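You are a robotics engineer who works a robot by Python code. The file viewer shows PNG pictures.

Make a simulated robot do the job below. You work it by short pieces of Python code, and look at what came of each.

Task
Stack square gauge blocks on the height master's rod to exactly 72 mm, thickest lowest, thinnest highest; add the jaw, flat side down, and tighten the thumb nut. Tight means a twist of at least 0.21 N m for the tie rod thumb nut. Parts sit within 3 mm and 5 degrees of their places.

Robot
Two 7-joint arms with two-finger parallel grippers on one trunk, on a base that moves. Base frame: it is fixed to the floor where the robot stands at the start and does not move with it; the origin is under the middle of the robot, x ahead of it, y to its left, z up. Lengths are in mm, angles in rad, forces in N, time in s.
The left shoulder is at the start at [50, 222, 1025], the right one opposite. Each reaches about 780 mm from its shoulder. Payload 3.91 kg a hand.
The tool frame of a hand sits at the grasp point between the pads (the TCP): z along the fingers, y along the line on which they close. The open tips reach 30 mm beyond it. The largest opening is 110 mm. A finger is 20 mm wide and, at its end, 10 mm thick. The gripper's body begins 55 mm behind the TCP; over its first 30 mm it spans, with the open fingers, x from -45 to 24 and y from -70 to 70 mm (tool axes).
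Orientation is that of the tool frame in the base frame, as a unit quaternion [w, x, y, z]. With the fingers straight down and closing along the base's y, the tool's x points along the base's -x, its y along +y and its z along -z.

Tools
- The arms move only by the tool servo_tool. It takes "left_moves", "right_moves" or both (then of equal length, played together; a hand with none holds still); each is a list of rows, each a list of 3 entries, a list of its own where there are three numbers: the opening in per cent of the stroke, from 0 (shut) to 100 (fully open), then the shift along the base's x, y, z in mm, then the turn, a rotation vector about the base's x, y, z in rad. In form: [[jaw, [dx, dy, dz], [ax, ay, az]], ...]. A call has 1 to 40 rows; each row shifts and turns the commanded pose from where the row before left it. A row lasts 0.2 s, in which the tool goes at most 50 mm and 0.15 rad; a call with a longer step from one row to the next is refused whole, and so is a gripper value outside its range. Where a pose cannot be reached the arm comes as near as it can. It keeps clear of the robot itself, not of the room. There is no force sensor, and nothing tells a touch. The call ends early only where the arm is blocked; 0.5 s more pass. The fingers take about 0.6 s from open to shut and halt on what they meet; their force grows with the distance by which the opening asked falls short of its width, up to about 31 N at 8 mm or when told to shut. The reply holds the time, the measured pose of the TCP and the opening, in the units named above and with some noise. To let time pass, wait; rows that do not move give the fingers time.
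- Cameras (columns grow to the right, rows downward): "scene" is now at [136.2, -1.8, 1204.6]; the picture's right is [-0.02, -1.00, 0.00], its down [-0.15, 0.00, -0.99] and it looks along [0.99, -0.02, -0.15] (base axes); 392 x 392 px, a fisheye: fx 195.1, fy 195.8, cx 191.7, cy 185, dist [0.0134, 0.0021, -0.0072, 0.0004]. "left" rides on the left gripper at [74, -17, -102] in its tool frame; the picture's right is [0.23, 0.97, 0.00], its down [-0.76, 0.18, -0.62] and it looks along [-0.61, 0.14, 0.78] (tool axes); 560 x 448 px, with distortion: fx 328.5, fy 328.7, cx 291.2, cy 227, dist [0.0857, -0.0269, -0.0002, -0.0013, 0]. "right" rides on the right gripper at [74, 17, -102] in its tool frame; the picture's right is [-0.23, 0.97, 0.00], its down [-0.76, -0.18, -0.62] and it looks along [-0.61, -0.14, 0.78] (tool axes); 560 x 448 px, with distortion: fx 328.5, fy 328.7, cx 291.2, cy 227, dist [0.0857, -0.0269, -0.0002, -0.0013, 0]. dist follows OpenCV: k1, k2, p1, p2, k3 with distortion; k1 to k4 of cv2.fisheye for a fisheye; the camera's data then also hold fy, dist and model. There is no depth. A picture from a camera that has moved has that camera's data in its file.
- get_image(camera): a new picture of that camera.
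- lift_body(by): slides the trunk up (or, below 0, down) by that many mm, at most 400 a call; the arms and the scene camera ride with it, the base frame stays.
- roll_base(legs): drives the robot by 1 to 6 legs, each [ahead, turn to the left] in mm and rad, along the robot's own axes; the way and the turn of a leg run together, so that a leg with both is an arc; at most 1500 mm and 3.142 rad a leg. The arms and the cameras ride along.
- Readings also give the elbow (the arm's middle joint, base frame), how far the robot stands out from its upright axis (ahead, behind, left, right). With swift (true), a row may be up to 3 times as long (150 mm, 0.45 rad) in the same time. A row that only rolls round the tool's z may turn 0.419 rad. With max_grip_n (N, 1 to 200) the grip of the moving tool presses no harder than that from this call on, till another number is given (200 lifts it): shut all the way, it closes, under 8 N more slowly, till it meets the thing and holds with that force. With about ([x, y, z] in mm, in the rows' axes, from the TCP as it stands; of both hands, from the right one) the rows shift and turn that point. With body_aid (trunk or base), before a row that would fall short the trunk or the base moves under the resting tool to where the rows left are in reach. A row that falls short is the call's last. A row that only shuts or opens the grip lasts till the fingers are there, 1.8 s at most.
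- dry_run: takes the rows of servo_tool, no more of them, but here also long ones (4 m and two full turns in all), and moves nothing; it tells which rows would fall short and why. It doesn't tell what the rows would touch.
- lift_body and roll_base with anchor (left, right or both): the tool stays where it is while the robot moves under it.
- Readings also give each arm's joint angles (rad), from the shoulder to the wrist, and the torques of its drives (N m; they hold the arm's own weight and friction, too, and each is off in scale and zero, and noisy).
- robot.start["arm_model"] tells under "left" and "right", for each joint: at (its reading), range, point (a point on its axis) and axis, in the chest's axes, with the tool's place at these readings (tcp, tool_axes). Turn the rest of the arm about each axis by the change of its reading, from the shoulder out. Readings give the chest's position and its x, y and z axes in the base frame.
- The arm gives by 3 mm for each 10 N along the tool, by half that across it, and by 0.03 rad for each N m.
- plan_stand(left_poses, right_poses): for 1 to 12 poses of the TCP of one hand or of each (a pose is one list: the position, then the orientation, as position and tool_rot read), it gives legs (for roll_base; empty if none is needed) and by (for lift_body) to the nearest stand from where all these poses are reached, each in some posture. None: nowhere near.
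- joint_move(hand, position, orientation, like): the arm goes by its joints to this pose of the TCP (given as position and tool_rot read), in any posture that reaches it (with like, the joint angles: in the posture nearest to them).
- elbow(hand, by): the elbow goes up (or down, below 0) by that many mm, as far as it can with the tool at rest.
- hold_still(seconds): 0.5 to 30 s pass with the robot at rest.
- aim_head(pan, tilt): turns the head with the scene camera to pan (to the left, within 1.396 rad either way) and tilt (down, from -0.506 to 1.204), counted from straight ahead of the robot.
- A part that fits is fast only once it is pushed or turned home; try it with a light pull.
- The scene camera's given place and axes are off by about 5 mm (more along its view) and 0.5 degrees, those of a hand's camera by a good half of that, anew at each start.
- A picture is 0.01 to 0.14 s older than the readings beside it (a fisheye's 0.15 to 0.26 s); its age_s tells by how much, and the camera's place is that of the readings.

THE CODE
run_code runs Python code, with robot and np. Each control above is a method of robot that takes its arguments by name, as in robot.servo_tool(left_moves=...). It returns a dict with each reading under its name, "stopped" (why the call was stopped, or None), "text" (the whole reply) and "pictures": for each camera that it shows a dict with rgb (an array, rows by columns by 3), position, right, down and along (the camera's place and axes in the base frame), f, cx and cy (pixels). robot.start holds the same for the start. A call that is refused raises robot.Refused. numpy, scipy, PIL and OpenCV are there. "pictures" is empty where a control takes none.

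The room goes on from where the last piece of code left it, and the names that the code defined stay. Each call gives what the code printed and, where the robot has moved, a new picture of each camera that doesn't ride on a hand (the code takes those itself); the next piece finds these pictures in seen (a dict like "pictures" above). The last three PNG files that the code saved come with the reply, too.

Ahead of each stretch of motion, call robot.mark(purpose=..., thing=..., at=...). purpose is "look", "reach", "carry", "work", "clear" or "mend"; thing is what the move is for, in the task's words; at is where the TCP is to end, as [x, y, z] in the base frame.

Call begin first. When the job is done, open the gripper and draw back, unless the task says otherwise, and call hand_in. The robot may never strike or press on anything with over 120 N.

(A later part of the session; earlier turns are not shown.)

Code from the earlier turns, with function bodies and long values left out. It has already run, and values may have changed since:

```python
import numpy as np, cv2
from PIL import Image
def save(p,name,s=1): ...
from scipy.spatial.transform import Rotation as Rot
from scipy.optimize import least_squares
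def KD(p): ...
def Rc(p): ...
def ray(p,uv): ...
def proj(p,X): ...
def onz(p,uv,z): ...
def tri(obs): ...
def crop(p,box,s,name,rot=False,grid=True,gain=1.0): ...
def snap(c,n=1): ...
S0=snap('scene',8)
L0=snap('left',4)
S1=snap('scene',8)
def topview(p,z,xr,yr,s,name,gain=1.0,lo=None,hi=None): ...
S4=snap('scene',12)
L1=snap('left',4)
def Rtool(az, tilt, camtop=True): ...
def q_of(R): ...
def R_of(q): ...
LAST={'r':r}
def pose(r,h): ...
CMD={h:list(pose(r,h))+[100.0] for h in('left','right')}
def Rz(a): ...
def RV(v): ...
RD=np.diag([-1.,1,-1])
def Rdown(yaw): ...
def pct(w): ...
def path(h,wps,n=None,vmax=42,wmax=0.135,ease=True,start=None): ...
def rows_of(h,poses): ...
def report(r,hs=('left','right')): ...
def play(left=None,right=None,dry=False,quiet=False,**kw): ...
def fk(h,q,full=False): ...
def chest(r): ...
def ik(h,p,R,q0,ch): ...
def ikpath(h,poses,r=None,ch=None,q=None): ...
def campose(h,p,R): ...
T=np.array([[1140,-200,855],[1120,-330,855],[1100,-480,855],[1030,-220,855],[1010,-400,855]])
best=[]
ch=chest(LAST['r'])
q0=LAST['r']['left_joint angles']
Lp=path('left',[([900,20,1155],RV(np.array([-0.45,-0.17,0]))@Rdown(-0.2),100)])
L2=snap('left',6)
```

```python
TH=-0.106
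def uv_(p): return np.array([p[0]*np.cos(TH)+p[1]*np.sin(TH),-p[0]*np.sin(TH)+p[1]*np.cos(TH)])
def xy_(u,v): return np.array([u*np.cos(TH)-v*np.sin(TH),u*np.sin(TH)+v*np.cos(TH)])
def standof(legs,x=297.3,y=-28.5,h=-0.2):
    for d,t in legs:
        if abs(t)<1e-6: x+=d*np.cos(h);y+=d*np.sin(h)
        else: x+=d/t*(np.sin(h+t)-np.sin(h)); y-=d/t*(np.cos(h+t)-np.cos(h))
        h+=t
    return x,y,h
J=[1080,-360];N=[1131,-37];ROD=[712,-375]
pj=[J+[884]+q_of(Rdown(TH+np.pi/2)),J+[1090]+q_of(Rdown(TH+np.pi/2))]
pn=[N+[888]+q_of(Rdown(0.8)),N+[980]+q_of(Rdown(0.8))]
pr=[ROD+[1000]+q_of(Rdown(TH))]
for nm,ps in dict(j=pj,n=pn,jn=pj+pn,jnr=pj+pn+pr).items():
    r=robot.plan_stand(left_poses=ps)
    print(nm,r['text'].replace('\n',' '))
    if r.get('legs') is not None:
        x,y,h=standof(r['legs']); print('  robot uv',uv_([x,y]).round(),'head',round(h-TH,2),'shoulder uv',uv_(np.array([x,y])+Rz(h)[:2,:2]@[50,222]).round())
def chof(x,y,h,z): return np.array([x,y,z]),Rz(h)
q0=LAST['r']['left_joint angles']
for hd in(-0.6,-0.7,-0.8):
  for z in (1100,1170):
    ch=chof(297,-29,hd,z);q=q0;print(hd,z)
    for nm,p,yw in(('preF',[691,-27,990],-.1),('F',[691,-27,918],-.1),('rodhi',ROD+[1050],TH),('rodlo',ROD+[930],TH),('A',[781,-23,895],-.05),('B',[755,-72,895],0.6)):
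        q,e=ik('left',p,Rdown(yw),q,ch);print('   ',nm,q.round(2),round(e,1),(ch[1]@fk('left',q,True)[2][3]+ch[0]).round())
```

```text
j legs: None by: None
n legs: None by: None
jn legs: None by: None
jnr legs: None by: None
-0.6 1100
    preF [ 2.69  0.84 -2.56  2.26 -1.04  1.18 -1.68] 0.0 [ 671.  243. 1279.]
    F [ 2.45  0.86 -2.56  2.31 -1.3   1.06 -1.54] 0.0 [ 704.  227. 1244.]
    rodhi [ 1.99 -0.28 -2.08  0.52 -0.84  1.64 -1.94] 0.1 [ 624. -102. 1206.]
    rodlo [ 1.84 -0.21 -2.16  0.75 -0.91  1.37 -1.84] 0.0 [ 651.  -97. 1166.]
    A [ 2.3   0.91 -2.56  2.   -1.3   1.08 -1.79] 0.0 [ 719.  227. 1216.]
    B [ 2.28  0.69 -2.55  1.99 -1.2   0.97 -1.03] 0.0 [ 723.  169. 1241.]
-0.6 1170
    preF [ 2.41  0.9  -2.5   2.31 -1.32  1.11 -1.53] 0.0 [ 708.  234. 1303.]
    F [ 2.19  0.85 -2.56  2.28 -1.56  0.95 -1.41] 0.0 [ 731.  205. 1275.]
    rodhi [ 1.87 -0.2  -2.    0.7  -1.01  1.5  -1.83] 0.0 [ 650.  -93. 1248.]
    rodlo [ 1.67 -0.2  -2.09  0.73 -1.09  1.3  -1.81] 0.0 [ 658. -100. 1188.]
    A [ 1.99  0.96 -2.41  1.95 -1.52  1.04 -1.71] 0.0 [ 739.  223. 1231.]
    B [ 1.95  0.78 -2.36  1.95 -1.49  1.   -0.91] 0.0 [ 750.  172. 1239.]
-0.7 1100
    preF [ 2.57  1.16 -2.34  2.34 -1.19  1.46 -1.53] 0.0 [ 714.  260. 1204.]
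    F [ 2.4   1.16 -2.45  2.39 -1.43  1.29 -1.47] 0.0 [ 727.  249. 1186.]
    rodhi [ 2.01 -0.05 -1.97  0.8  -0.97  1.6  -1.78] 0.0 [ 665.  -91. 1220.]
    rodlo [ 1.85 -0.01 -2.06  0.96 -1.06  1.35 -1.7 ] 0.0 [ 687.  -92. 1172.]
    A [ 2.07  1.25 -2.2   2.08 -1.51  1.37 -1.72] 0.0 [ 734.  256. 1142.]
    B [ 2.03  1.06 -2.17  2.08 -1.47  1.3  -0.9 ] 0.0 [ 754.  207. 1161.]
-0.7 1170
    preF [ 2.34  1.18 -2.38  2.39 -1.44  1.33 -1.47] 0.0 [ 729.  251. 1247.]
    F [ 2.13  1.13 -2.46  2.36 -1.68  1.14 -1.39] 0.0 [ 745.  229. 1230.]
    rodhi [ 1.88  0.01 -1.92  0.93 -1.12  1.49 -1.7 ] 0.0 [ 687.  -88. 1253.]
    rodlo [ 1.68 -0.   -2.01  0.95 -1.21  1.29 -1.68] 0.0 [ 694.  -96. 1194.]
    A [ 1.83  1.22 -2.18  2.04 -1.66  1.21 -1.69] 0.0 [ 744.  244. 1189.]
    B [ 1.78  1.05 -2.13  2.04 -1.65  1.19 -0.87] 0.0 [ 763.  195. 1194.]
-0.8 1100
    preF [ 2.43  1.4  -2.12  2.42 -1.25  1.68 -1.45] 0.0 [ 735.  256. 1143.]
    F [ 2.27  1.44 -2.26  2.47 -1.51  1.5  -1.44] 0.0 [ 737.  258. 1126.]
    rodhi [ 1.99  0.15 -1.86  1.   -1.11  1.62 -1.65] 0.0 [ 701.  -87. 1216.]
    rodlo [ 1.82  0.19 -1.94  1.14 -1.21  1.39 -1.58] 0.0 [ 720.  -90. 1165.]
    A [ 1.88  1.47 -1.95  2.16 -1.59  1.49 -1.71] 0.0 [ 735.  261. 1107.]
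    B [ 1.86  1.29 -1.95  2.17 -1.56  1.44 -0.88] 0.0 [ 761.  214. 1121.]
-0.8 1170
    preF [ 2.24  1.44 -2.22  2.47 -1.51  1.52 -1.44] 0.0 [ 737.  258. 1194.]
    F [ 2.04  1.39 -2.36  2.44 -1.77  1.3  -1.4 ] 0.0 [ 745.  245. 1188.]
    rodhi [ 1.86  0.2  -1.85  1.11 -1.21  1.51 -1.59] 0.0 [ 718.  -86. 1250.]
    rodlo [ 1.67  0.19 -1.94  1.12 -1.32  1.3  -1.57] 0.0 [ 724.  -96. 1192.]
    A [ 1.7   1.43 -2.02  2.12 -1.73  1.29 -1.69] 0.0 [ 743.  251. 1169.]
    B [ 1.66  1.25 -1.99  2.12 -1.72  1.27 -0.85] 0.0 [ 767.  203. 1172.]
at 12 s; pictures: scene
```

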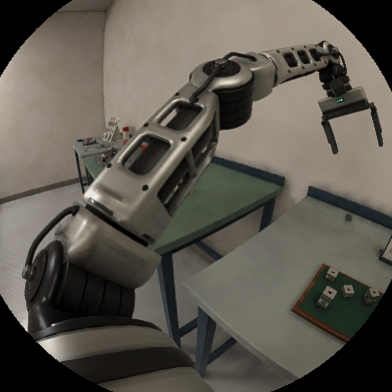

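```python
def ps_(nm,h,ps):
    r=robot.plan_stand(**{h+'_poses':ps})
    s=nm+' '+h+' '+r['text'].replace('\n',' ')
    if r.get('legs') is not None:
        x,y,hh=standof(r['legs']); s+=f"  robot uv {uv_([x,y]).round()} head {hh-TH:.2f} shoulder uv {uv_(np.array([x,y])+Rz(hh)[:2,:2]@[50,222 if h=='left' else -222]).round()}"
    print(s)
for h in('left','right'):
    for yw in (TH+np.pi/2,TH-np.pi/2):
        ps_('jaw %.1f'%yw,h,[J+[884]+q_of(Rdown(yw))])
    ps_('nut',h,[N+[888]+q_of(Rdown(0.8))])
    ps_('nut t.3',h,[N+[888]+q_of(Rtool(0,0.3,False))])
    ps_('nut t.6',h,[N+[888]+q_of(Rtool(0,0.6,False))])
    for u in (1000,1050,1080,1110,1140):
        ps_('u%d'%u,h,[list(xy_(u,-80))+[950]+q_of(Rdown(0.8))])
```

```text
jaw 1.5 left legs: [[0.0, -1.107], [335.4, 0.0], [0.0, 0.059]] by: -100.0  robot uv [ 420. -310.] head -1.14 shoulder uv [ 643. -263.]
jaw -1.7 left legs: [[0.0, -1.107], [335.4, 0.0], [0.0, 0.059]] by: -100.0  robot uv [ 420. -310.] head -1.14 shoulder uv [ 643. -263.]
nut left legs: [[0.0, -0.785], [212.1, 0.0], [0.0, 0.262]] by: -100.0  robot uv [ 434. -160.] head -0.62 shoulder uv [603.  -8.]
nut t.3 left legs: [[0.0, -0.785], [212.1, 0.0], [0.0, 0.262]] by: -100.0  robot uv [ 434. -160.] head -0.62 shoulder uv [603.  -8.]
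nut t.6 left legs: [[0.0, -0.464], [167.7, 0.0], [0.0, 0.202]] by: -100.0  robot uv [441. -86.] head -0.36 shoulder uv [565. 105.]
u1000 left legs: [[0.0, -0.785], [212.1, 0.0], [0.0, 0.262]] by: -100.0  robot uv [ 434. -160.] head -0.62 shoulder uv [603.  -8.]
u1050 left legs: [[0.0, -0.785], [212.1, 0.0], [0.0, 0.262]] by: -100.0  robot uv [ 434. -160.] head -0.62 shoulder uv [603.  -8.]
u1080 left legs: [[0.0, -0.785], [212.1, 0.0], [0.0, 0.262]] by: -100.0  robot uv [ 434. -160.] head -0.62 shoulder uv [603.  -8.]
u1110 left legs: [[0.0, -0.785], [212.1, 0.0], [0.0, 0.262]] by: -100.0  robot uv [ 434. -160.] head -0.62 shoulder uv [603.  -8.]
u1140 left legs: None by: None
jaw 1.5 right legs: [[0.0, -0.983], [270.4, 0.0], [0.0, 2.03]] by: -100.0  robot uv [ 427. -235.] head 0.95 shoulder uv [ 637. -323.]
jaw -1.7 right legs: [[0.0, -0.983], [270.4, 0.0], [0.0, 2.03]] by: -100.0  robot uv [ 427. -235.] head 0.95 shoulder uv [ 637. -323.]
nut right legs: [[75.0, 0.0], [0.0, 1.571]] by: -100.0  robot uv [373.  -4.] head 1.48 shoulder uv [599.  25.]
nut t.3 right legs: [[75.0, 0.0], [0.0, 1.571]] by: -100.0  robot uv [373.  -4.] head 1.48 shoulder uv [599.  25.]
nut t.6 right legs: [[75.0, 0.0], [0.0, 1.047]] by: -100.0  robot uv [373.  -4.] head 0.95 shoulder uv [583. -92.]
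u1000 right legs: [[75.0, 0.0], [0.0, 1.047]] by: -100.0  robot uv [373.  -4.] head 0.95 shoulder uv [583. -92.]
u1050 right legs: [[0.0, -1.107], [167.7, 0.0], [0.0, 2.677]] by: 100.0  robot uv [ 359. -153.] head 1.48 shoulder uv [ 585. -124.]
u1080 right legs: [[0.0, -1.107], [167.7, 0.0], [0.0, 2.677]] by: 100.0  robot uv [ 359. -153.] head 1.48 shoulder uv [ 585. -124.]
u1110 right legs: [[0.0, -1.107], [167.7, 0.0], [0.0, 2.677]] by: 100.0  robot uv [ 359. -153.] head 1.48 shoulder uv [ 585. -124.]
u1140 right legs: [[0.0, -0.983], [270.4, 0.0], [0.0, 2.553]] by: -100.0  robot uv [ 427. -235.] head 1.48 shoulder uv [ 653. -206.]
at 12 s; pictures: scene
```

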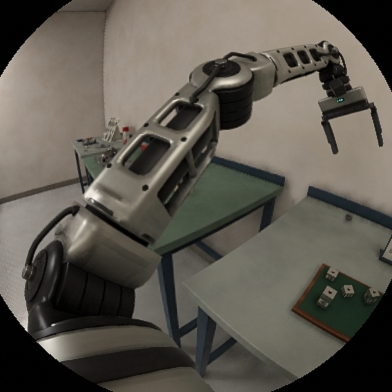

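```python
robot.mark(purpose='reach',thing='40 mm gauge block',at=[691,-27,920])
robot.aim_head(pan=0.1,tilt=0.7)
Lp=path('left',[([715,-22,1030],Rdown(-0.1),pct(64))])
print(ikpath('left',Lp))
r=play(left=Lp)
def snapm(c='left',n=10):
    rs=[robot.get_image(camera=c) for i in range(n)]
    ps=[x['pictures'][c] for x in rs]
    p=dict(ps[-1]); p['f32']=np.mean([q['rgb'].astype(np.float32) for q in ps],0); p['rgb']=np.round(p['f32']).astype(np.uint8)
    for k in('position','right','down','along'): p[k]=np.mean([q[k] for q in ps],0)
    p['sd']=np.std([q['position'] for q in ps],0)
    if c!='scene' and c+'_position' in rs[0]:
        p['tcp']=np.mean([x[c+'_position'] for x in rs],0); p['Rt']=Rot.from_matrix([R_of(x[c+'_tool_rot']) for x in rs]).mean().as_matrix()
    return p,rs[-1]
L3,rr=snapm()
print(L3['sd'],L3['position'],rr.keys(),rr['text'])
crop(L3,(0,0,560,300),2.5,'a.png',gain=1.3)
```

```text
(array([ 2.52,  0.36, -2.19,  1.65, -0.7 ,  1.41, -2.12]), np.float64(0.0))
left pos [ 715.8  -23.8 1031.2] err [ 0.8 -1.8  1.2] roterr [ 0.004 -0.004  0.002] w 63.9 q [2.506, 0.36, -2.161, 1.63, -0.721, 1.431, -2.105] elbow [584.0, 231.7, 1247.6]
   tq [9.41, 0.28, 3.44, -4.66, -0.01, 0.19, -0.13]
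stopped None t 15.8 chest [297.3, -30.0, 1025.9]
[1.13686838e-13 7.10542736e-15 0.00000000e+00] [ 641.3  -33.9 1134. ] dict_keys(['stopped', 'text', 'taken', 'pictures']) taken
at 16 s; pictures: scene, a.png
```

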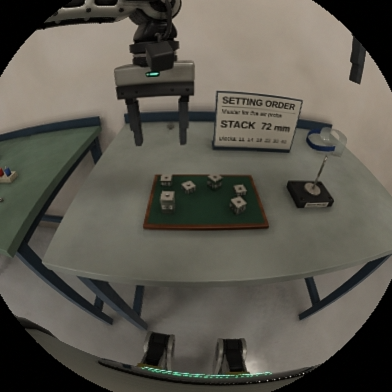

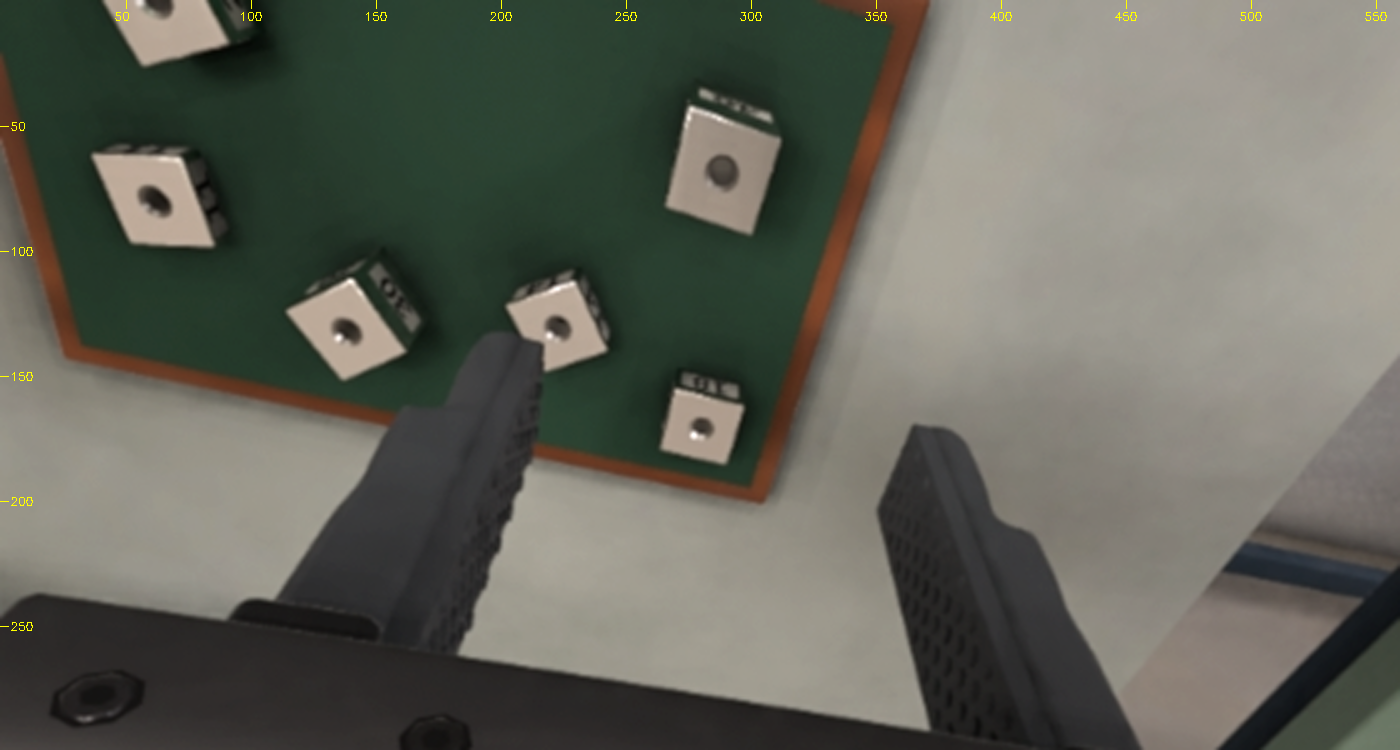

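```python
from scipy.ndimage import map_coordinates, gaussian_filter
def gray(p): 
    f=p.get('f32',p['rgb'].astype(np.float32)); return f@np.array([.5,.3,.2],np.float32)
def edge_pts(g,a,b,n=14,half=2.5,sign=0,t0=0.15,t1=0.85):
    a=np.array(a,float);b=np.array(b,float);d=(b-a)/np.linalg.norm(b-a);nr=np.array([d[1],-d[0]]);out=[]
    s=np.arange(-half-1,half+1.01,0.1)
    for t in np.linspace(t0,t1,n):
        c=a+(b-a)*t; pts=c+s[:,None]*nr
        v=map_coordinates(g,[pts[:,1],pts[:,0]],order=3,mode='nearest')
        gr=np.gradient(gaussian_filter(v,4)); gr=np.abs(gr) if sign==0 else gr*sign
        gr[:10]=0;gr[-10:]=0
        i=np.argmax(gr); w=np.clip(gr[max(i-8,0):i+9]-0.6*gr[i],0,None)
        if w.sum()<=0: continue
        out.append(c+nr*(s[max(i-8,0):i+9]@w/w.sum()))
    return np.array(out)
def quad_edges(p,cs,use=(0,1,2,3),**kw):
    g=gray(p);cs=np.array(cs,float);c=cs.mean(0);E={}
    for i in use:
        a,b=cs[i],cs[(i+1)%4];d=b-a;nr=np.array([d[1],-d[0]])
        sg=-1 if nr@((a+b)/2-c)>0 else 1
        E[i]=edge_pts(g,a,b,sign=sg,**kw)
    return E
def sq_corners(x,y,z,yaw,s): 
    return np.array([[x,y,z]])+np.array([[1,1,0],[-1,1,0],[-1,-1,0],[1,-1,0]])*s/2@Rz(yaw).T
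def sq_obs(p,x0,use=(0,1,2,3),**kw):
    return quad_edges(p,proj(p,sq_corners(*x0)),use,**kw)
def sq_res(p,E,x):
    r=[]
    for i,pts in E.items():
        W=(onz(p,pts,x[2])-np.array(x[:3]))@Rz(x[3])
        r.append([W[:,1],-W[:,0],-W[:,1],W[:,0]][i]-x[4]/2)
    return np.concatenate(r)
def sq_fit(views,x0,free=(0,1,2,3,4),it=2,uses=None,half=2.5):
    x=np.array(x0,float);free=list(free)
    for k in range(it):
        Es=[sq_obs(p,x,uses[j] if uses else (0,1,2,3),half=half if k==0 else 1.8) for j,p in enumerate(views)]
        def f(v):
            xx=x.copy();xx[free]=v;return np.concatenate([sq_res(p,E,xx) for p,E in zip(views,Es)])
        s=least_squares(f,x[free],loss='soft_l1',f_scale=0.15);x[free]=s.x
    return x,float(np.sqrt(np.mean(s.fun**2)))
def sq_init(p,cs,z):
    W=onz(p,np.array(cs,float),z);c=W.mean(0);d=np.roll(W,-1,0)-W
    an=np.angle(np.mean(np.exp(4j*np.arctan2(d[:,1],d[:,0]))))/4
    return np.array([c[0],c[1],z,an,np.linalg.norm(d,axis=1).mean()])
def draw(p,polys,box,s,name,gain=1.3,pts=()):
    x0,y0,x1,y1=box
    im=np.clip(p.get('f32',p['rgb'])[y0:y1,x0:x1]*gain,0,255).astype(np.uint8)
    im=cv2.resize(im,None,fx=s,fy=s,interpolation=cv2.INTER_CUBIC)
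    for P in polys:
        uv=(proj(p,np.array(P))-[x0-.5,y0-.5])*s-.5
        cv2.polylines(im,[np.round(uv*8).astype(np.int32)],True,(255,0,0),1,cv2.LINE_AA,3)
    for q in pts:
        c=(np.array(q)-[x0-.5,y0-.5])*s-.5; cv2.circle(im,(int(round(c[0])),int(round(c[1]))),1,(0,255,255),-1)
    st=10 if (x1-x0)<=160 else (20 if (x1-x0)<=320 else 50)
    for x in range((x0//st+1)*st,x1,st):
        X=int((x-x0+.5)*s); cv2.line(im,(X,0),(X,8),(255,255,0),1); cv2.putText(im,str(x),(X-12,20),0,.38,(255,255,0),1)
    for y in range((y0//st+1)*st,y1,st):
        Y=int((y-y0+.5)*s); cv2.line(im,(0,Y),(8,Y),(255,255,0),1); cv2.putText(im,str(y),(10,Y+4),0,.38,(255,255,0),1)
    if name: Image.fromarray(im).save(name)
    return im
def circ(c,r,n=48): 
    t=np.linspace(0,2*np.pi,n,endpoint=False);return np.array(c)+np.c_[np.cos(t),np.sin(t),0*t]*r
cs=dict(F=([(275.5,41),(312,55),(300.5,93.5),(266,81.5)],903),A=([(269.5,154.5),(297.5,161),(290,185),(264,179)],881),B=([(202,121.5),(230,112),(243,139),(217,148)],877),C=([(114,124.5),(140,111),(162,139),(137,151.5)],893),D=([(36.5,61),(74,61),(85.5,98),(52,97)],874))
BL={}
for k,(c,z) in cs.items():
    x=sq_init(L3,c,z); x,e=sq_fit([L3],x,free=(0,1,3,4)); BL[k]=x; print(k,x.round(3),round(e,3))
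for k in 'ABC':
    x1,e=sq_fit([L1],BL[k],free=(0,1,3,4),half=4,it=3);print(k,'L1',x1.round(2),round(e,3))
    x1,e=sq_fit([L1,L3],BL[k],half=4,it=3);print(k,'both',x1.round(2),round(e,3))
draw(L3,[sq_corners(*x) for x in BL.values()],(180,20,330,200),6,'a.png',gain=1.5)
```

```text
F [ 6.96559e+02 -2.78840e+01  9.03000e+02 -1.79000e-01  2.40180e+01] 0.078
A [ 7.82259e+02 -2.46180e+01  8.81000e+02 -1.39000e-01  2.42440e+01] 0.136
B [ 7.54803e+02 -7.41920e+01  8.77000e+02  4.62000e-01  2.40620e+01] 0.463
C [ 7.57598e+02 -1.33501e+02  8.93000e+02  5.44000e-01  2.41070e+01] 0.077
D [ 7.34686e+02 -1.88035e+02  8.74000e+02  1.12000e-01  2.41500e+01] 0.112
A L1 [ 7.8232e+02 -2.2280e+01  8.8100e+02 -1.5000e-01  2.4390e+01] 0.156
A both [ 7.8231e+02 -2.3430e+01  8.8098e+02 -1.5000e-01  2.4230e+01] 0.789
B L1 [ 7.5486e+02 -7.1920e+01  8.7700e+02  4.7000e-01  2.4330e+01] 0.151
B both [ 7.5538e+02 -7.2640e+01  8.7324e+02  4.8000e-01  2.4560e+01] 0.613
C L1 [ 7.5789e+02 -1.3134e+02  8.9300e+02  5.4000e-01  2.4340e+01] 0.102
C both [ 7.5773e+02 -1.3239e+02  8.9304e+02  5.0000e-01  2.4230e+01] 0.766
at 16 s; pictures: a.png
```

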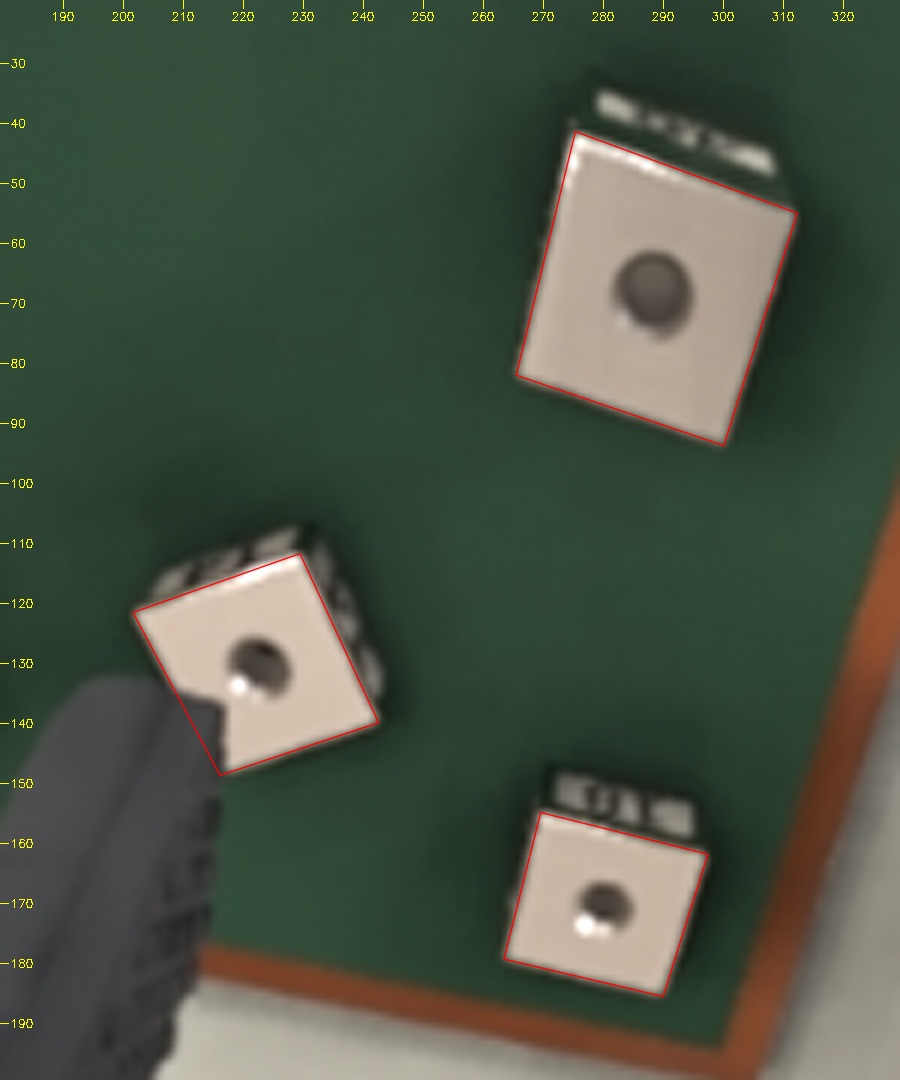

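```python
r3=LAST['r']
def toolproj(p,r,h,X):
    P,R=pose(r,h); return proj(p,P+np.array(X,float)@R.T)
print(toolproj(L3,r3,'left',[[10,-32,30],[-10,-32,30],[10,32,30],[-10,32,30]]).round(1))
print(toolproj(L0,robot.start,'left',[[10,-55,30],[-10,-55,30],[10,55,30],[-10,55,30]]).round(1))
P,R=pose(r3,'left');print('cam in tool',R.T@(L3['position']-P), (R.T@Rc(L3)).round(4))
P,R=pose(robot.start,'left');print('cam in tool',R.T@(L0['position']-P), (R.T@Rc(L0)).round(4))
Lp=path('left',[([696.5,-28,955],Rdown(-0.179),pct(44))])
r4=play(left=Lp)
L4,_=snapm()
P,R=pose(r4,'left');print('cam in tool',R.T@(L4['position']-P), (R.T@Rc(L4)).round(4))
for k in 'FABC':
    x1,e=sq_fit([L4],BL[k],free=(0,1,3,4),half=4,it=3);print(k,'L4',x1.round(2),round(e,3))
draw(L4,[sq_corners(*x) for x in BL.values()],(130,50,410,290),4.5,'a.png',gain=1.5,pts=toolproj(L4,r4,'left',[[10,-22,30],[-10,-22,30],[10,22,30],[-10,22,30]]))
```

```text
[[223.1 137.5]
 [219.  178. ]
 [365.8 168.1]
 [350.7 203.9]]
[[163.2 127.1]
 [163.9 169.9]
 [411.7 181.2]
 [393.1 215.5]]
cam in tool [  72.76283624  -16.91079198 -103.14889615] [[ 2.244e-01 -7.621e-01 -6.073e-01]
 [ 9.745e-01  1.758e-01  1.396e-01]
 [ 4.000e-04 -6.231e-01  7.821e-01]]
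cam in tool [  73.32910634  -16.35317089 -101.94682911] [[ 2.282e-01 -7.627e-01 -6.051e-01]
 [ 9.737e-01  1.790e-01  1.415e-01]
 [ 4.000e-04 -6.215e-01  7.835e-01]]
left pos [694.  -27.6 956.6] err [-2.5  0.4  1.6] roterr [-0.004  0.    -0.001] w 43.8 q [2.433, 0.365, -2.206, 1.834, -0.819, 1.211, -2.063] elbow [599.5, 229.1, 1234.1]
   tq [10.31, 0.47, 3.95, -3.67, -0.01, 0.07, -0.19]
stopped None t 17.1 chest [297.2, -30.0, 1026.5]
cam in tool [  71.60089189  -15.59679638 -102.66446426] [[ 2.280e-01 -7.601e-01 -6.085e-01]
 [ 9.736e-01  1.781e-01  1.424e-01]
 [ 2.000e-04 -6.250e-01  7.807e-01]]
F L4 [ 6.9565e+02 -2.5900e+01  9.0300e+02 -1.8000e-01  2.3970e+01] 0.082
A L4 [ 7.8119e+02 -2.2450e+01  8.8100e+02 -1.3000e-01  2.4070e+01] 0.123
B L4 [ 7.5366e+02 -7.3340e+01  8.7700e+02  4.7000e-01  2.5890e+01] 0.655
C L4 [ 7.5686e+02 -1.3136e+02  8.9300e+02  5.5000e-01  2.4000e+01] 0.064
at 17 s; pictures: scene, a.png
```

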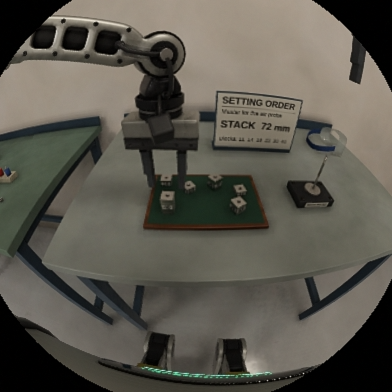

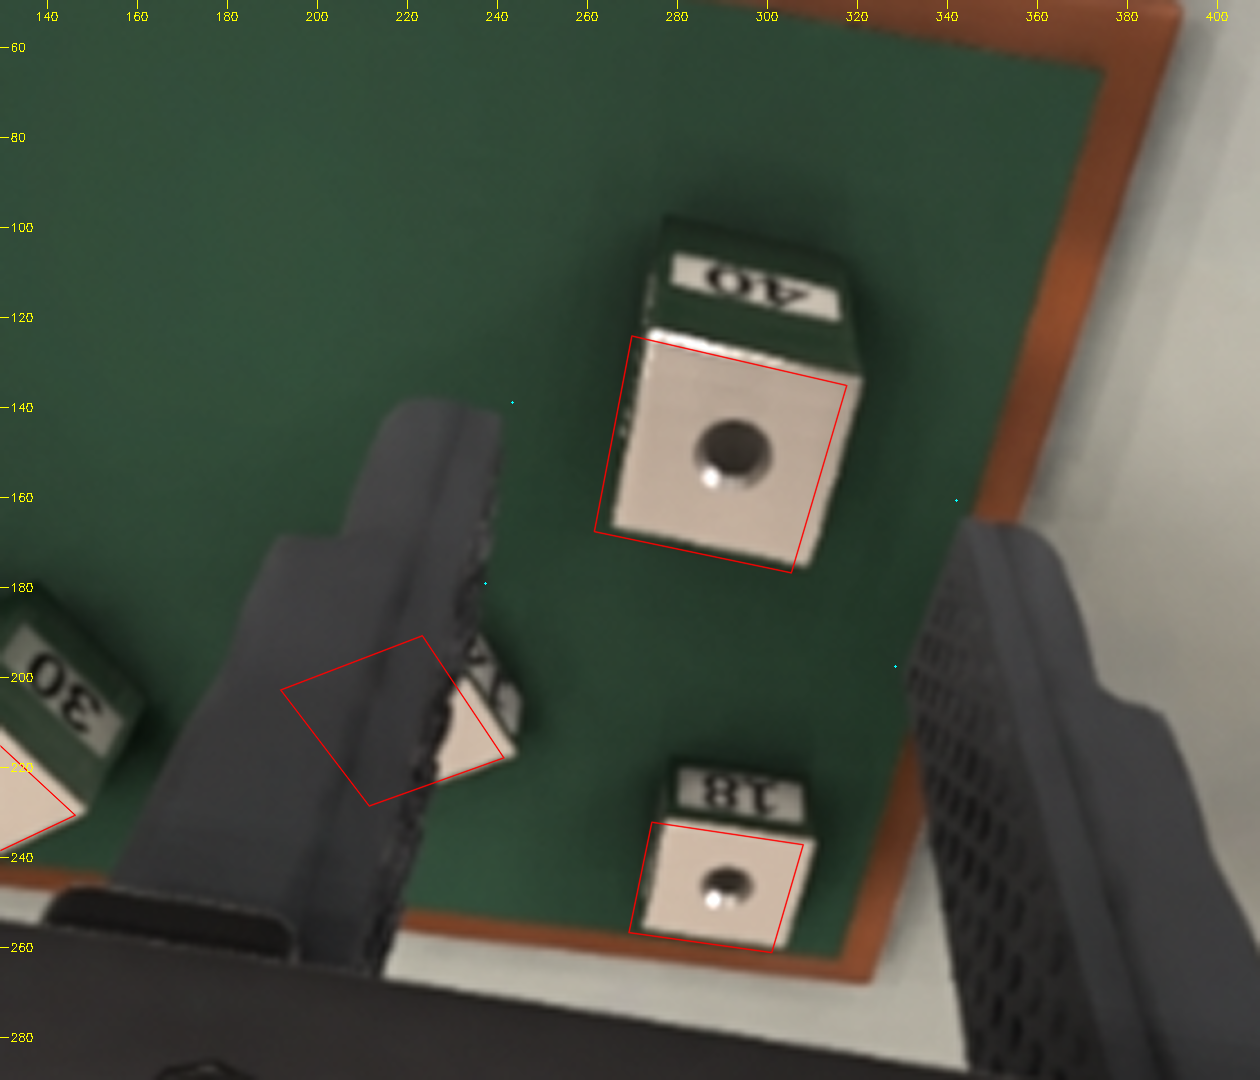

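```python
Rct=np.mean([pose(r_,'left')[1].T@Rc(p_) for r_,p_ in((robot.start,L0),(r3,L3),(r4,L4))],0)
Rct=Rot.from_matrix(Rct).as_matrix();print(Rct.round(4))
def toolcam(p,c,Rm=None):
    Rm=Rct if Rm is None else Rm
    d=dict(p);d['position']=np.array(c,float);d['right'],d['down'],d['along']=Rm.T;return d
ims=[]
for p,cs_ in((L0,[(160,124),(160,166),(413,180),(396,212)]),(L3,[(216,137),(213,177),(365,169),(351,204)]),(L4,[(241,141),(236,180),(343,164),(331,200)])):
    ims.append(np.hstack([draw(p,[],(u-12,v-12,u+12,v+12),12,None,gain=2.2) for u,v in cs_]))
Image.fromarray(np.vstack(ims)).save('a.png')
c0=toolcam(L4,[74,-17,-102])
for w in(110,63.9,43.8): print(proj(c0,[[10,-w/2,30],[-10,-w/2,30],[10,w/2,30],[-10,w/2,30]]).round(1).tolist())
```

```text
[[ 2.269e-01 -7.616e-01 -6.070e-01]
 [ 9.739e-01  1.776e-01  1.411e-01]
 [ 3.000e-04 -6.232e-01  7.821e-01]]
[[165.0, 128.3], [165.7, 170.9], [412.6, 181.7], [394.0, 215.9]]
[[222.3, 141.2], [218.2, 181.5], [364.8, 171.9], [349.8, 207.4]]
[[246.1, 146.5], [240.1, 185.8], [343.5, 167.5], [330.1, 203.6]]
at 17 s; pictures: a.png
```

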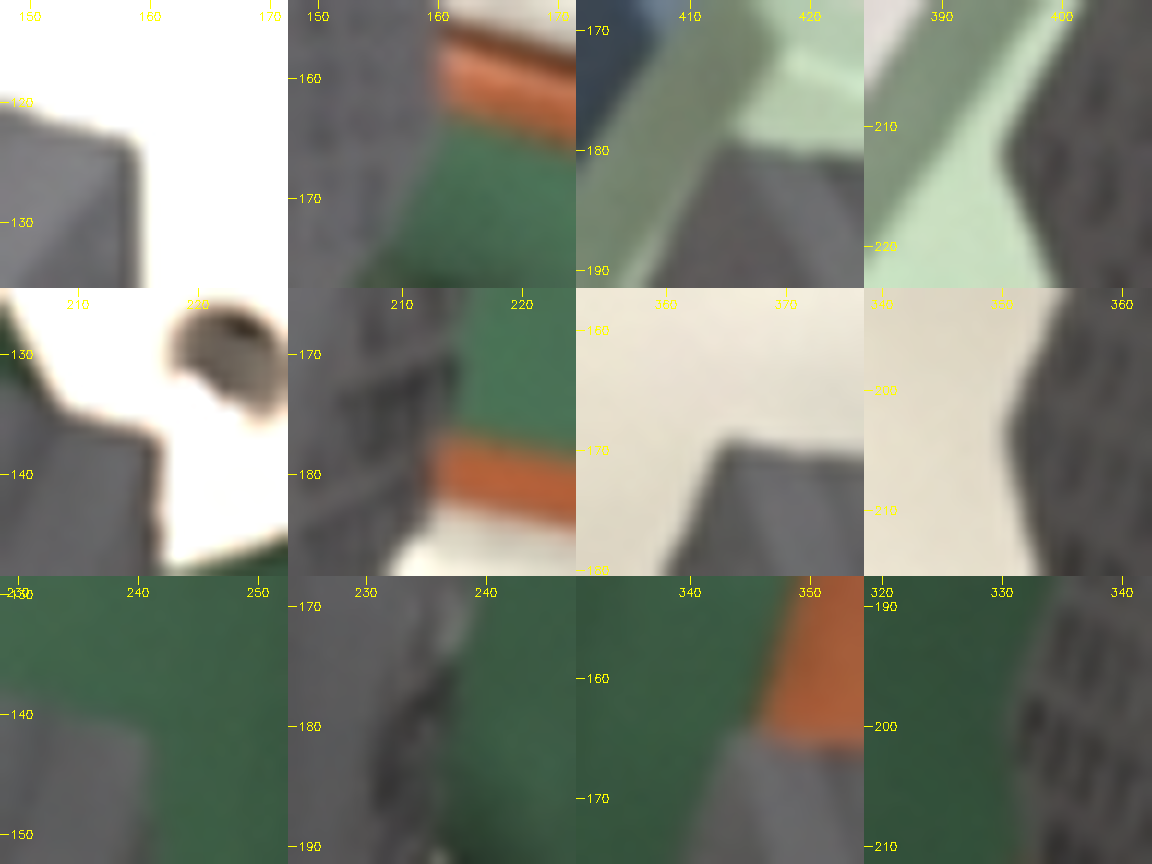

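```python
FO=[(110,1,-1,(159.2,123.2)),(110,-1,-1,(160.3,165)),(110,1,1,(412.5,179.2)),(110,-1,1,(394.8,212.2)),
(63.9,1,-1,(217,136.7)),(63.9,1,1,(364.8,168.9)),(63.9,-1,1,(350,203.7)),
(43.8,1,-1,(241,141.3)),(43.8,1,1,(343.3,164.2)),(43.8,-1,1,(330,199.7))]
def fres(v):
    c=toolcam(L4,v[:3]);return np.concatenate([proj(c,[sx*v[4],sy*(w/2+v[3]),30])-uv for w,sx,sy,uv in FO])
s=least_squares(fres,[74,-17,-102,0,10]);print(s.x.round(2),s.fun.round(1))
CT=s.x[:3]
def tcp_of(p): 
    Rt=Rc(p)@Rct.T; return p['position']-Rt@CT,Rt
xF,e=sq_fit([L4],BL['F'],free=(0,1,3,4),half=4,it=3)
P,Rt=tcp_of(L4);print('tcp by cam',P,'block',xF,'offset',xF[:3]-P, Rot.from_matrix(Rt@RD.T).as_rotvec())
```

```text
[  72.36  -15.56 -102.43    0.96    9.67] [-0.2  0.2 -0.1  0.4  0.2 -0.6 -0.2 -0.1  0.  -0.1 -0.1 -0.2  0.1 -0.2
  0.   0.7  0.   0.   0.3 -0.1]
tcp by cam [694.97101683 -27.64997295 956.99690705] block [ 6.95652547e+02 -2.59018638e+01  9.03000000e+02 -1.75165821e-01
  2.39737250e+01] offset [  0.68153018   1.74810912 -53.99690705] [-0.00355582 -0.00225984 -0.17903954]
at 17 s; pictures: none, as the robot has not moved
```

```python
def rel(h,d=(0,0,0),rv=(0,0,0),jaw=None,base=None):
    c=base or CMD[h]; return [c[0]+np.array(d,float),RV(np.array(rv,float))@c[1],c[2] if jaw is None else jaw]
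r=play(left=path('left',[rel('left',(0.7,1.7,-40.5),(0.003,0.002,0.003),pct(38))],n=4))
L5,_=snapm()
x5,e=sq_fit([L5],xF,free=(0,1,3,4),half=4,it=3);P,Rt=tcp_of(L5);print(x5.round(2),e,'offset',(x5[:3]-P).round(2),Rot.from_matrix(Rt@RD.T).as_rotvec().round(3))
off=x5[:3]-P
if np.hypot(*off[:2])<2.5:
    r=play(left=[rel('left',jaw=0)],max_grip_n=25)
    L6,_=snapm()
    robot.mark(purpose='carry',thing='40 mm gauge block',at=[712,-375,930])
    r=play(left=path('left',[rel('left',(0,0,150))]))
    L7,_=snapm()
    Image.fromarray(np.hstack([draw(p,[],(220,110,370,260),3,None,gain=1.4) for p in(L5,L6,L7)])).save('a.png')
```

```text
left pos [696.3 -26.1 916.9] err [-0.9  0.2  2.4] roterr [ 0.001 -0.004  0.004] w 37.7 q [2.37, 0.353, -2.246, 1.881, -0.894, 1.122, -2.011] elbow [614.3, 225.5, 1223.9]
   tq [10.21, 0.03, 3.96, -3.38, -0.06, 0.09, -0.08]
stopped None t 18.4 chest [297.3, -29.9, 1026.4]
[ 6.9508e+02 -2.7840e+01  9.0300e+02 -1.8000e-01  2.3590e+01] 0.07290006075559546 offset [ -0.59  -0.6  -13.13] [ 0.005 -0.002 -0.172]
left pos [696.3 -26.2 917. ] err [-0.9  0.1  2.5] roterr [ 0.001 -0.004  0.004] w 24.1 q [2.37, 0.353, -2.246, 1.881, -0.894, 1.122, -2.011] elbow [614.3, 225.5, 1223.9]
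   tq [10.01, 0.14, 3.99, -3.24, -0.08, 0.1, -0.12]
stopped None t 19.2 chest [297.3, -29.9, 1026.4]
left pos [ 695.9  -27.6 1067.3] err [-1.3 -1.3  2.8] roterr [0.001 0.002 0.004] w 0.0 q [2.557, 0.356, -2.105, 1.597, -0.672, 1.524, -2.159] elbow [570.3, 230.1, 1257.4]
   tq [10.01, 0.39, 3.5, -4.46, -0.06, 0.15, -0.05]
stopped None t 21.1 chest [297.3, -30.0, 1025.6]
at 21 s; pictures: scene, a.png
```

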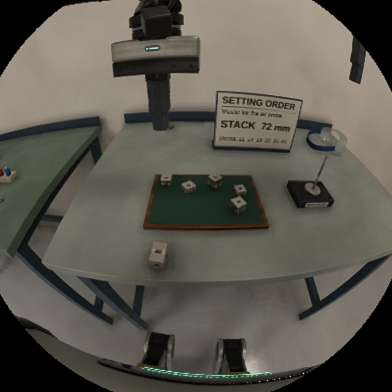

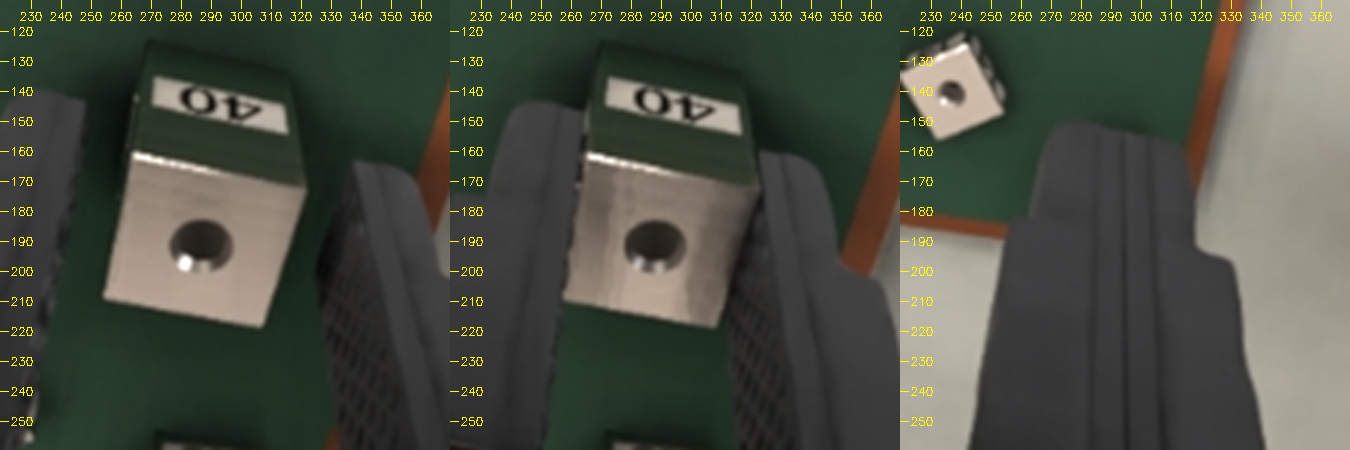

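```python
S6=snap('scene',12)
crop(S6,(135,160,275,280),8,'a.png',gain=1.4)
crop(S6,(143,238,175,272),28,'b.png',gain=1.4)
crop(L7,(0,0,560,300),2.5,'c.png',gain=1.3)
print(onz(S6,(158,254),866), uv_(onz(S6,(158,254),866)), uv_(onz(S6,(160,279),852)))
print(r['text'])
```

```text
[591.02424051  -6.46646736 866.        ] [588.39113679  56.10114275] [548.89440178  50.65587963]
clock: 21.1
left_position: [695.9, -27.6, 1067.3]
left_tool_rot: [-0.002, 0.086, 0.996, 0.002]
left_width: 0.0
left_joint angles: [2.557, 0.356, -2.105, 1.597, -0.672, 1.524, -2.159]
left_joint torques: [10.01, 0.39, 3.5, -4.46, -0.06, 0.15, -0.05]
left_elbow: [570.3, 230.1, 1257.4]
right_position: [626.3, -369.0, 1178.6]
right_tool_rot: [0.0, 0.1, 0.995, 0.001]
right_width: 110.0
right_joint angles: [-0.323, 2.555, 0.757, 1.328, -0.682, 1.892, -2.681]
right_joint torques: [7.87, 4.51, 3.08, -3.75, 0.12, -0.04, -0.01]
right_elbow: [364.3, -425.1, 1260.9]
left joints allow a turn about the tool's z of: [1.047, -5.411]
trunk travel left (down, up): [-267.0, 215.0]
robot x, y, heading: [297.8, -28.6, -0.2]
stands out: [440.0, 293.0, 380.0, 449.0]
chest position: [297.3, -30.0, 1025.6]
chest axes: [[0.9802, -0.1981, 0.0], [0.1981, 0.9802, 0.0], [0.0, 0.0, 1.0]]
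head pan, tilt: [0.101, 0.698]
at 21 s; pictures: a.png, b.png, c.png
```

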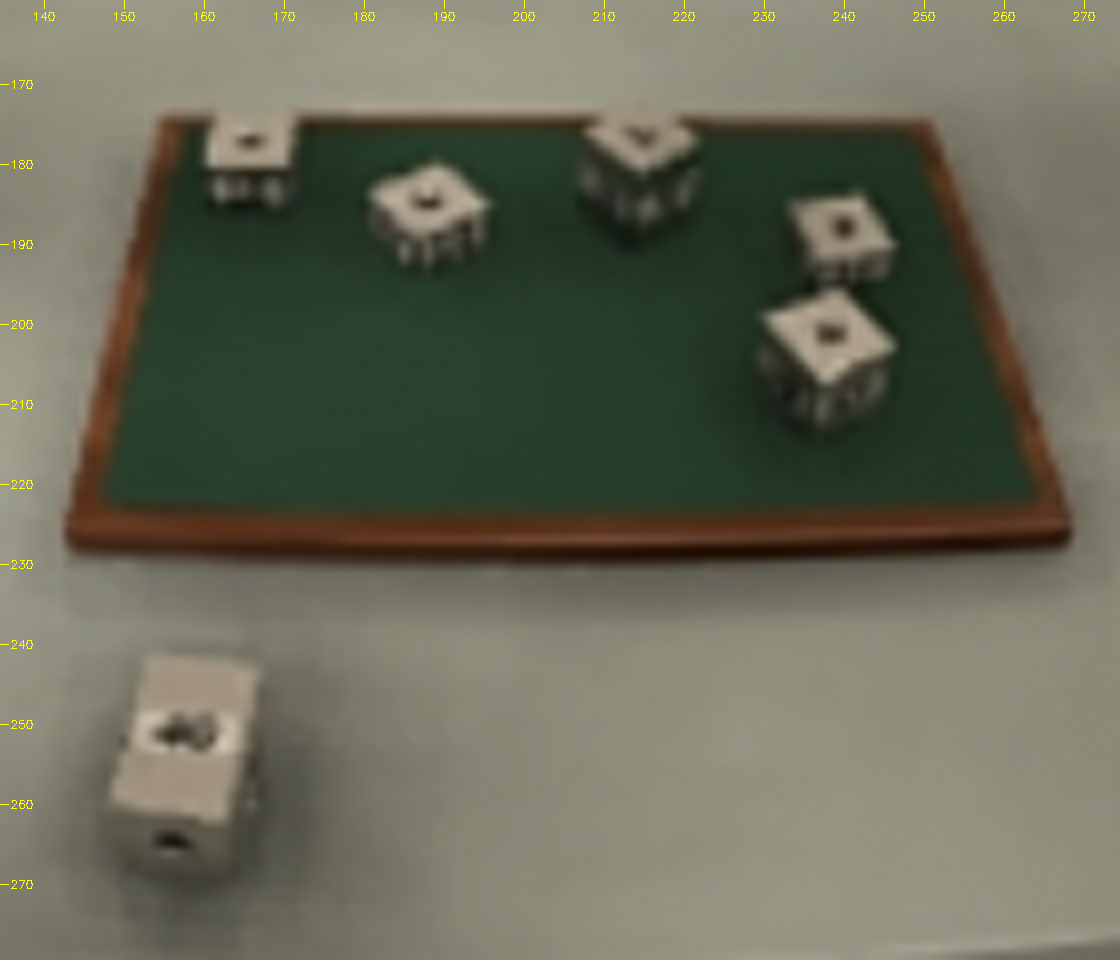

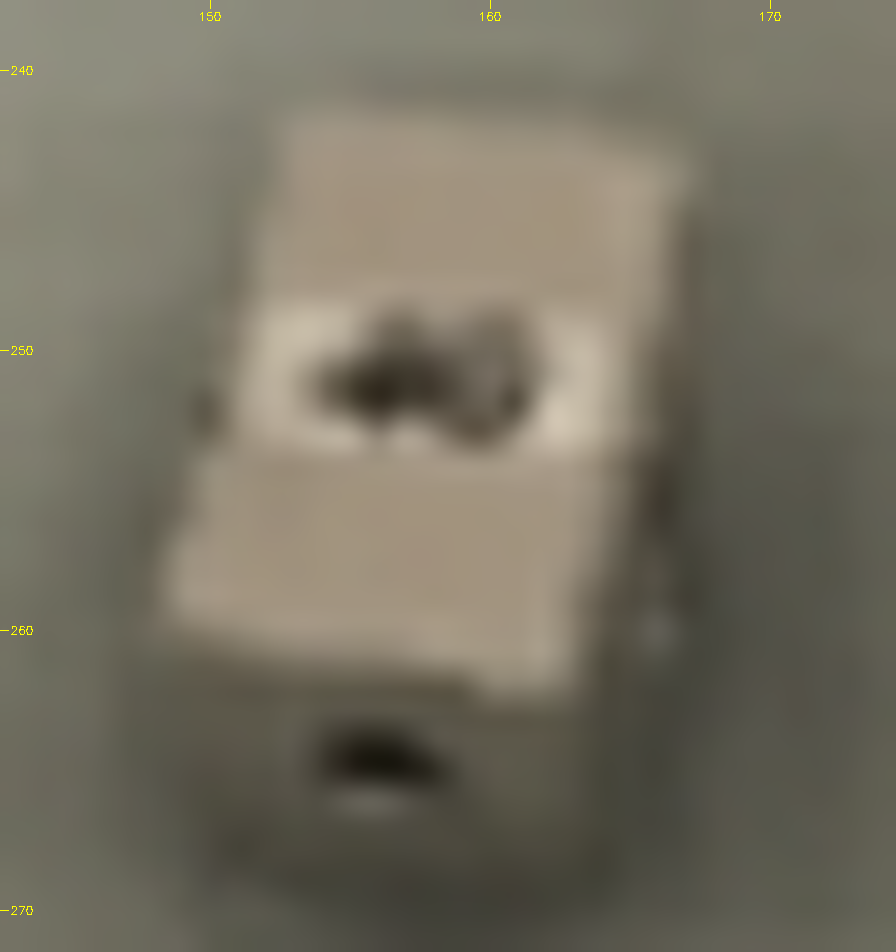

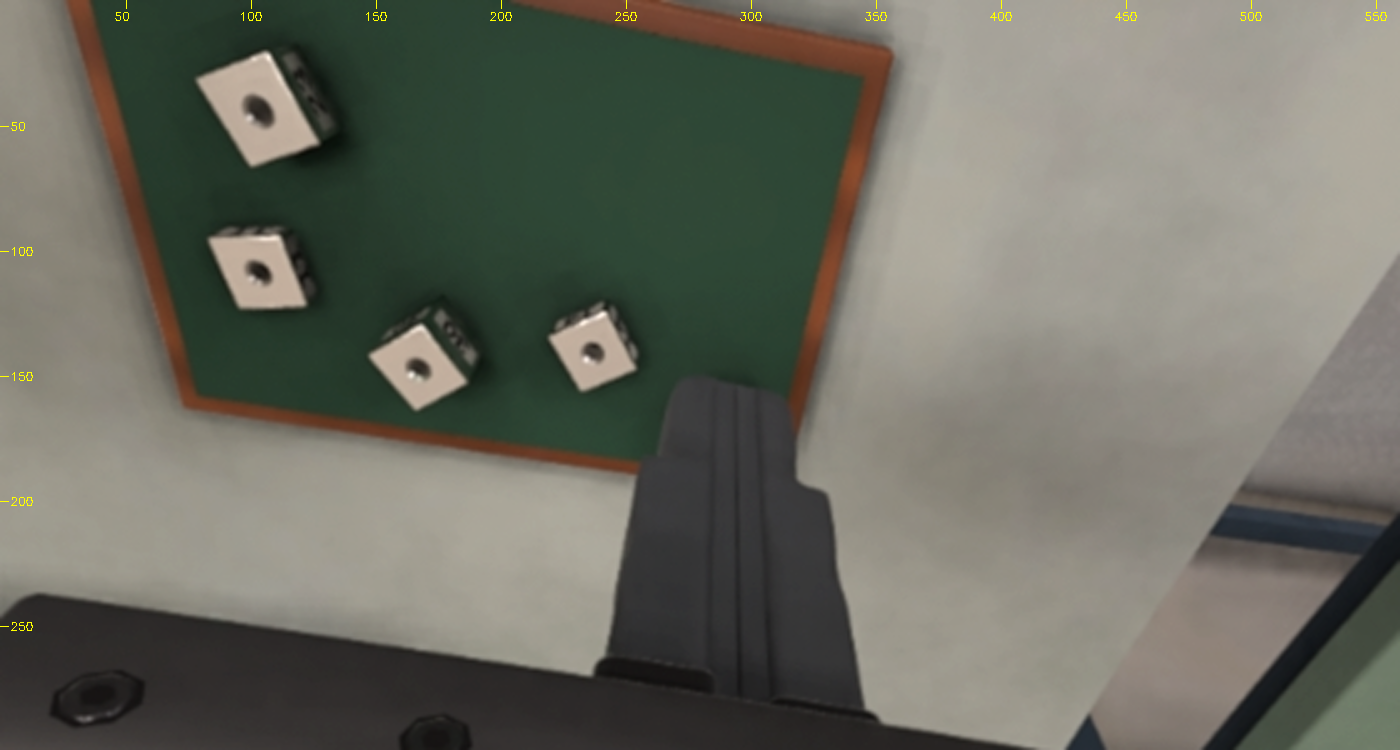

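```python
W=onz(S6,np.array([(152.5,241.5),(167,243),(163,262.5),(148,260)]),876);print(W.round(1),W.mean(0))
print('A by scene',onz(S6,(165.6,177),881),'B',onz(S6,(188,184.7),877))
ax=(W[0]+W[1]-W[2]-W[3])/2;yawb=np.arctan2(ax[1],ax[0]);print(np.linalg.norm(ax),yawb)
def Rlean(yaw,a): return Rz(yaw)@RV(np.array([0,-a,0]))@RD
print(Rlean(0,-0.785)[:,2])
cb=W.mean(0)
pre=[cb+Rz(yawb)@[25,0,62],Rlean(yawb,-0.785),pct(50)]
gr=[cb+Rz(yawb)@[17,0,6],Rlean(yawb,-0.785),pct(50)]
up=[np.array([670,-30,925.]),Rlean(yawb,0.785),0]
Lp=path('left',[pre,gr,[gr[0]+[20,0,40],gr[1],0],up])
play(left=Lp,dry=True)
print(ikpath('left',path('left',[pre])),ikpath('left',path('left',[pre,gr])),ikpath('left',Lp))
```

```text
[[610.3   1.8 876. ]
 [605.7 -22.9 876. ]
 [569.1 -15.8 876. ]
 [574.8   8.2 876. ]] [589.94560086  -7.18144904 876.        ]
A by scene [779.37342845 -21.53028537 881.        ] B [751.75852161 -70.70756288 877.        ]
36.67924242556909 -0.18601957926984078
[-0.70682518  0.         -0.70738827]
every row is in reach
(array([ 2.15,  0.35, -2.18,  1.69, -0.36,  1.61, -2.19]), np.float64(0.0)) (array([ 2.06,  0.34, -2.23,  1.74, -0.44,  1.48, -2.22]), np.float64(0.0)) (array([ 2.73,  0.09, -2.34,  2.44, -1.9 ,  0.83, -0.8 ]), np.float64(0.0))
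at 21 s; pictures: scene
```

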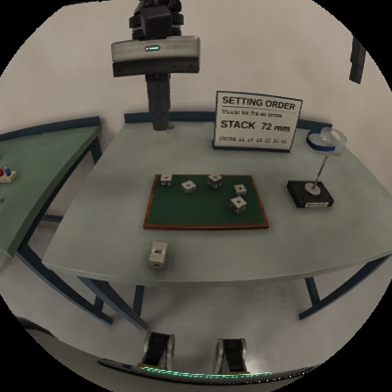

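```python
AL=0.85
cb=np.array([592,-9,864.])
robot.mark(purpose='mend',thing='40 mm gauge block',at=[610,-12,882])
pre=[cb+Rz(yawb)@[22,0,62],Rlean(yawb,-AL),pct(48)]
r=play(left=path('left',[pre]),max_grip_n=200)
L8,_=snapm()
def rect(c,yaw,l,w): return np.array(c)+np.array([[l,w,0],[-l,w,0],[-l,-w,0],[l,-w,0]])/2@Rz(yaw).T
draw(L8,[rect([592,-9,876],yawb,40,24)],(170,60,410,280),4.5,'a.png',gain=1.3)
```

```text
left pos [613.3 -11.2 927.6] err [-0.3  1.9  1.6] roterr [0.    0.003 0.001] w 48.0 q [2.1, 0.339, -2.187, 1.66, -0.344, 1.635, -2.208] elbow [654.4, 209.0, 1160.0]
   tq [11.3, 0.85, 4.39, -2.32, 0.49, 0.6, -0.07]
stopped None t 23.6 chest [297.3, -29.9, 1025.5]
at 24 s; pictures: scene, a.png
```

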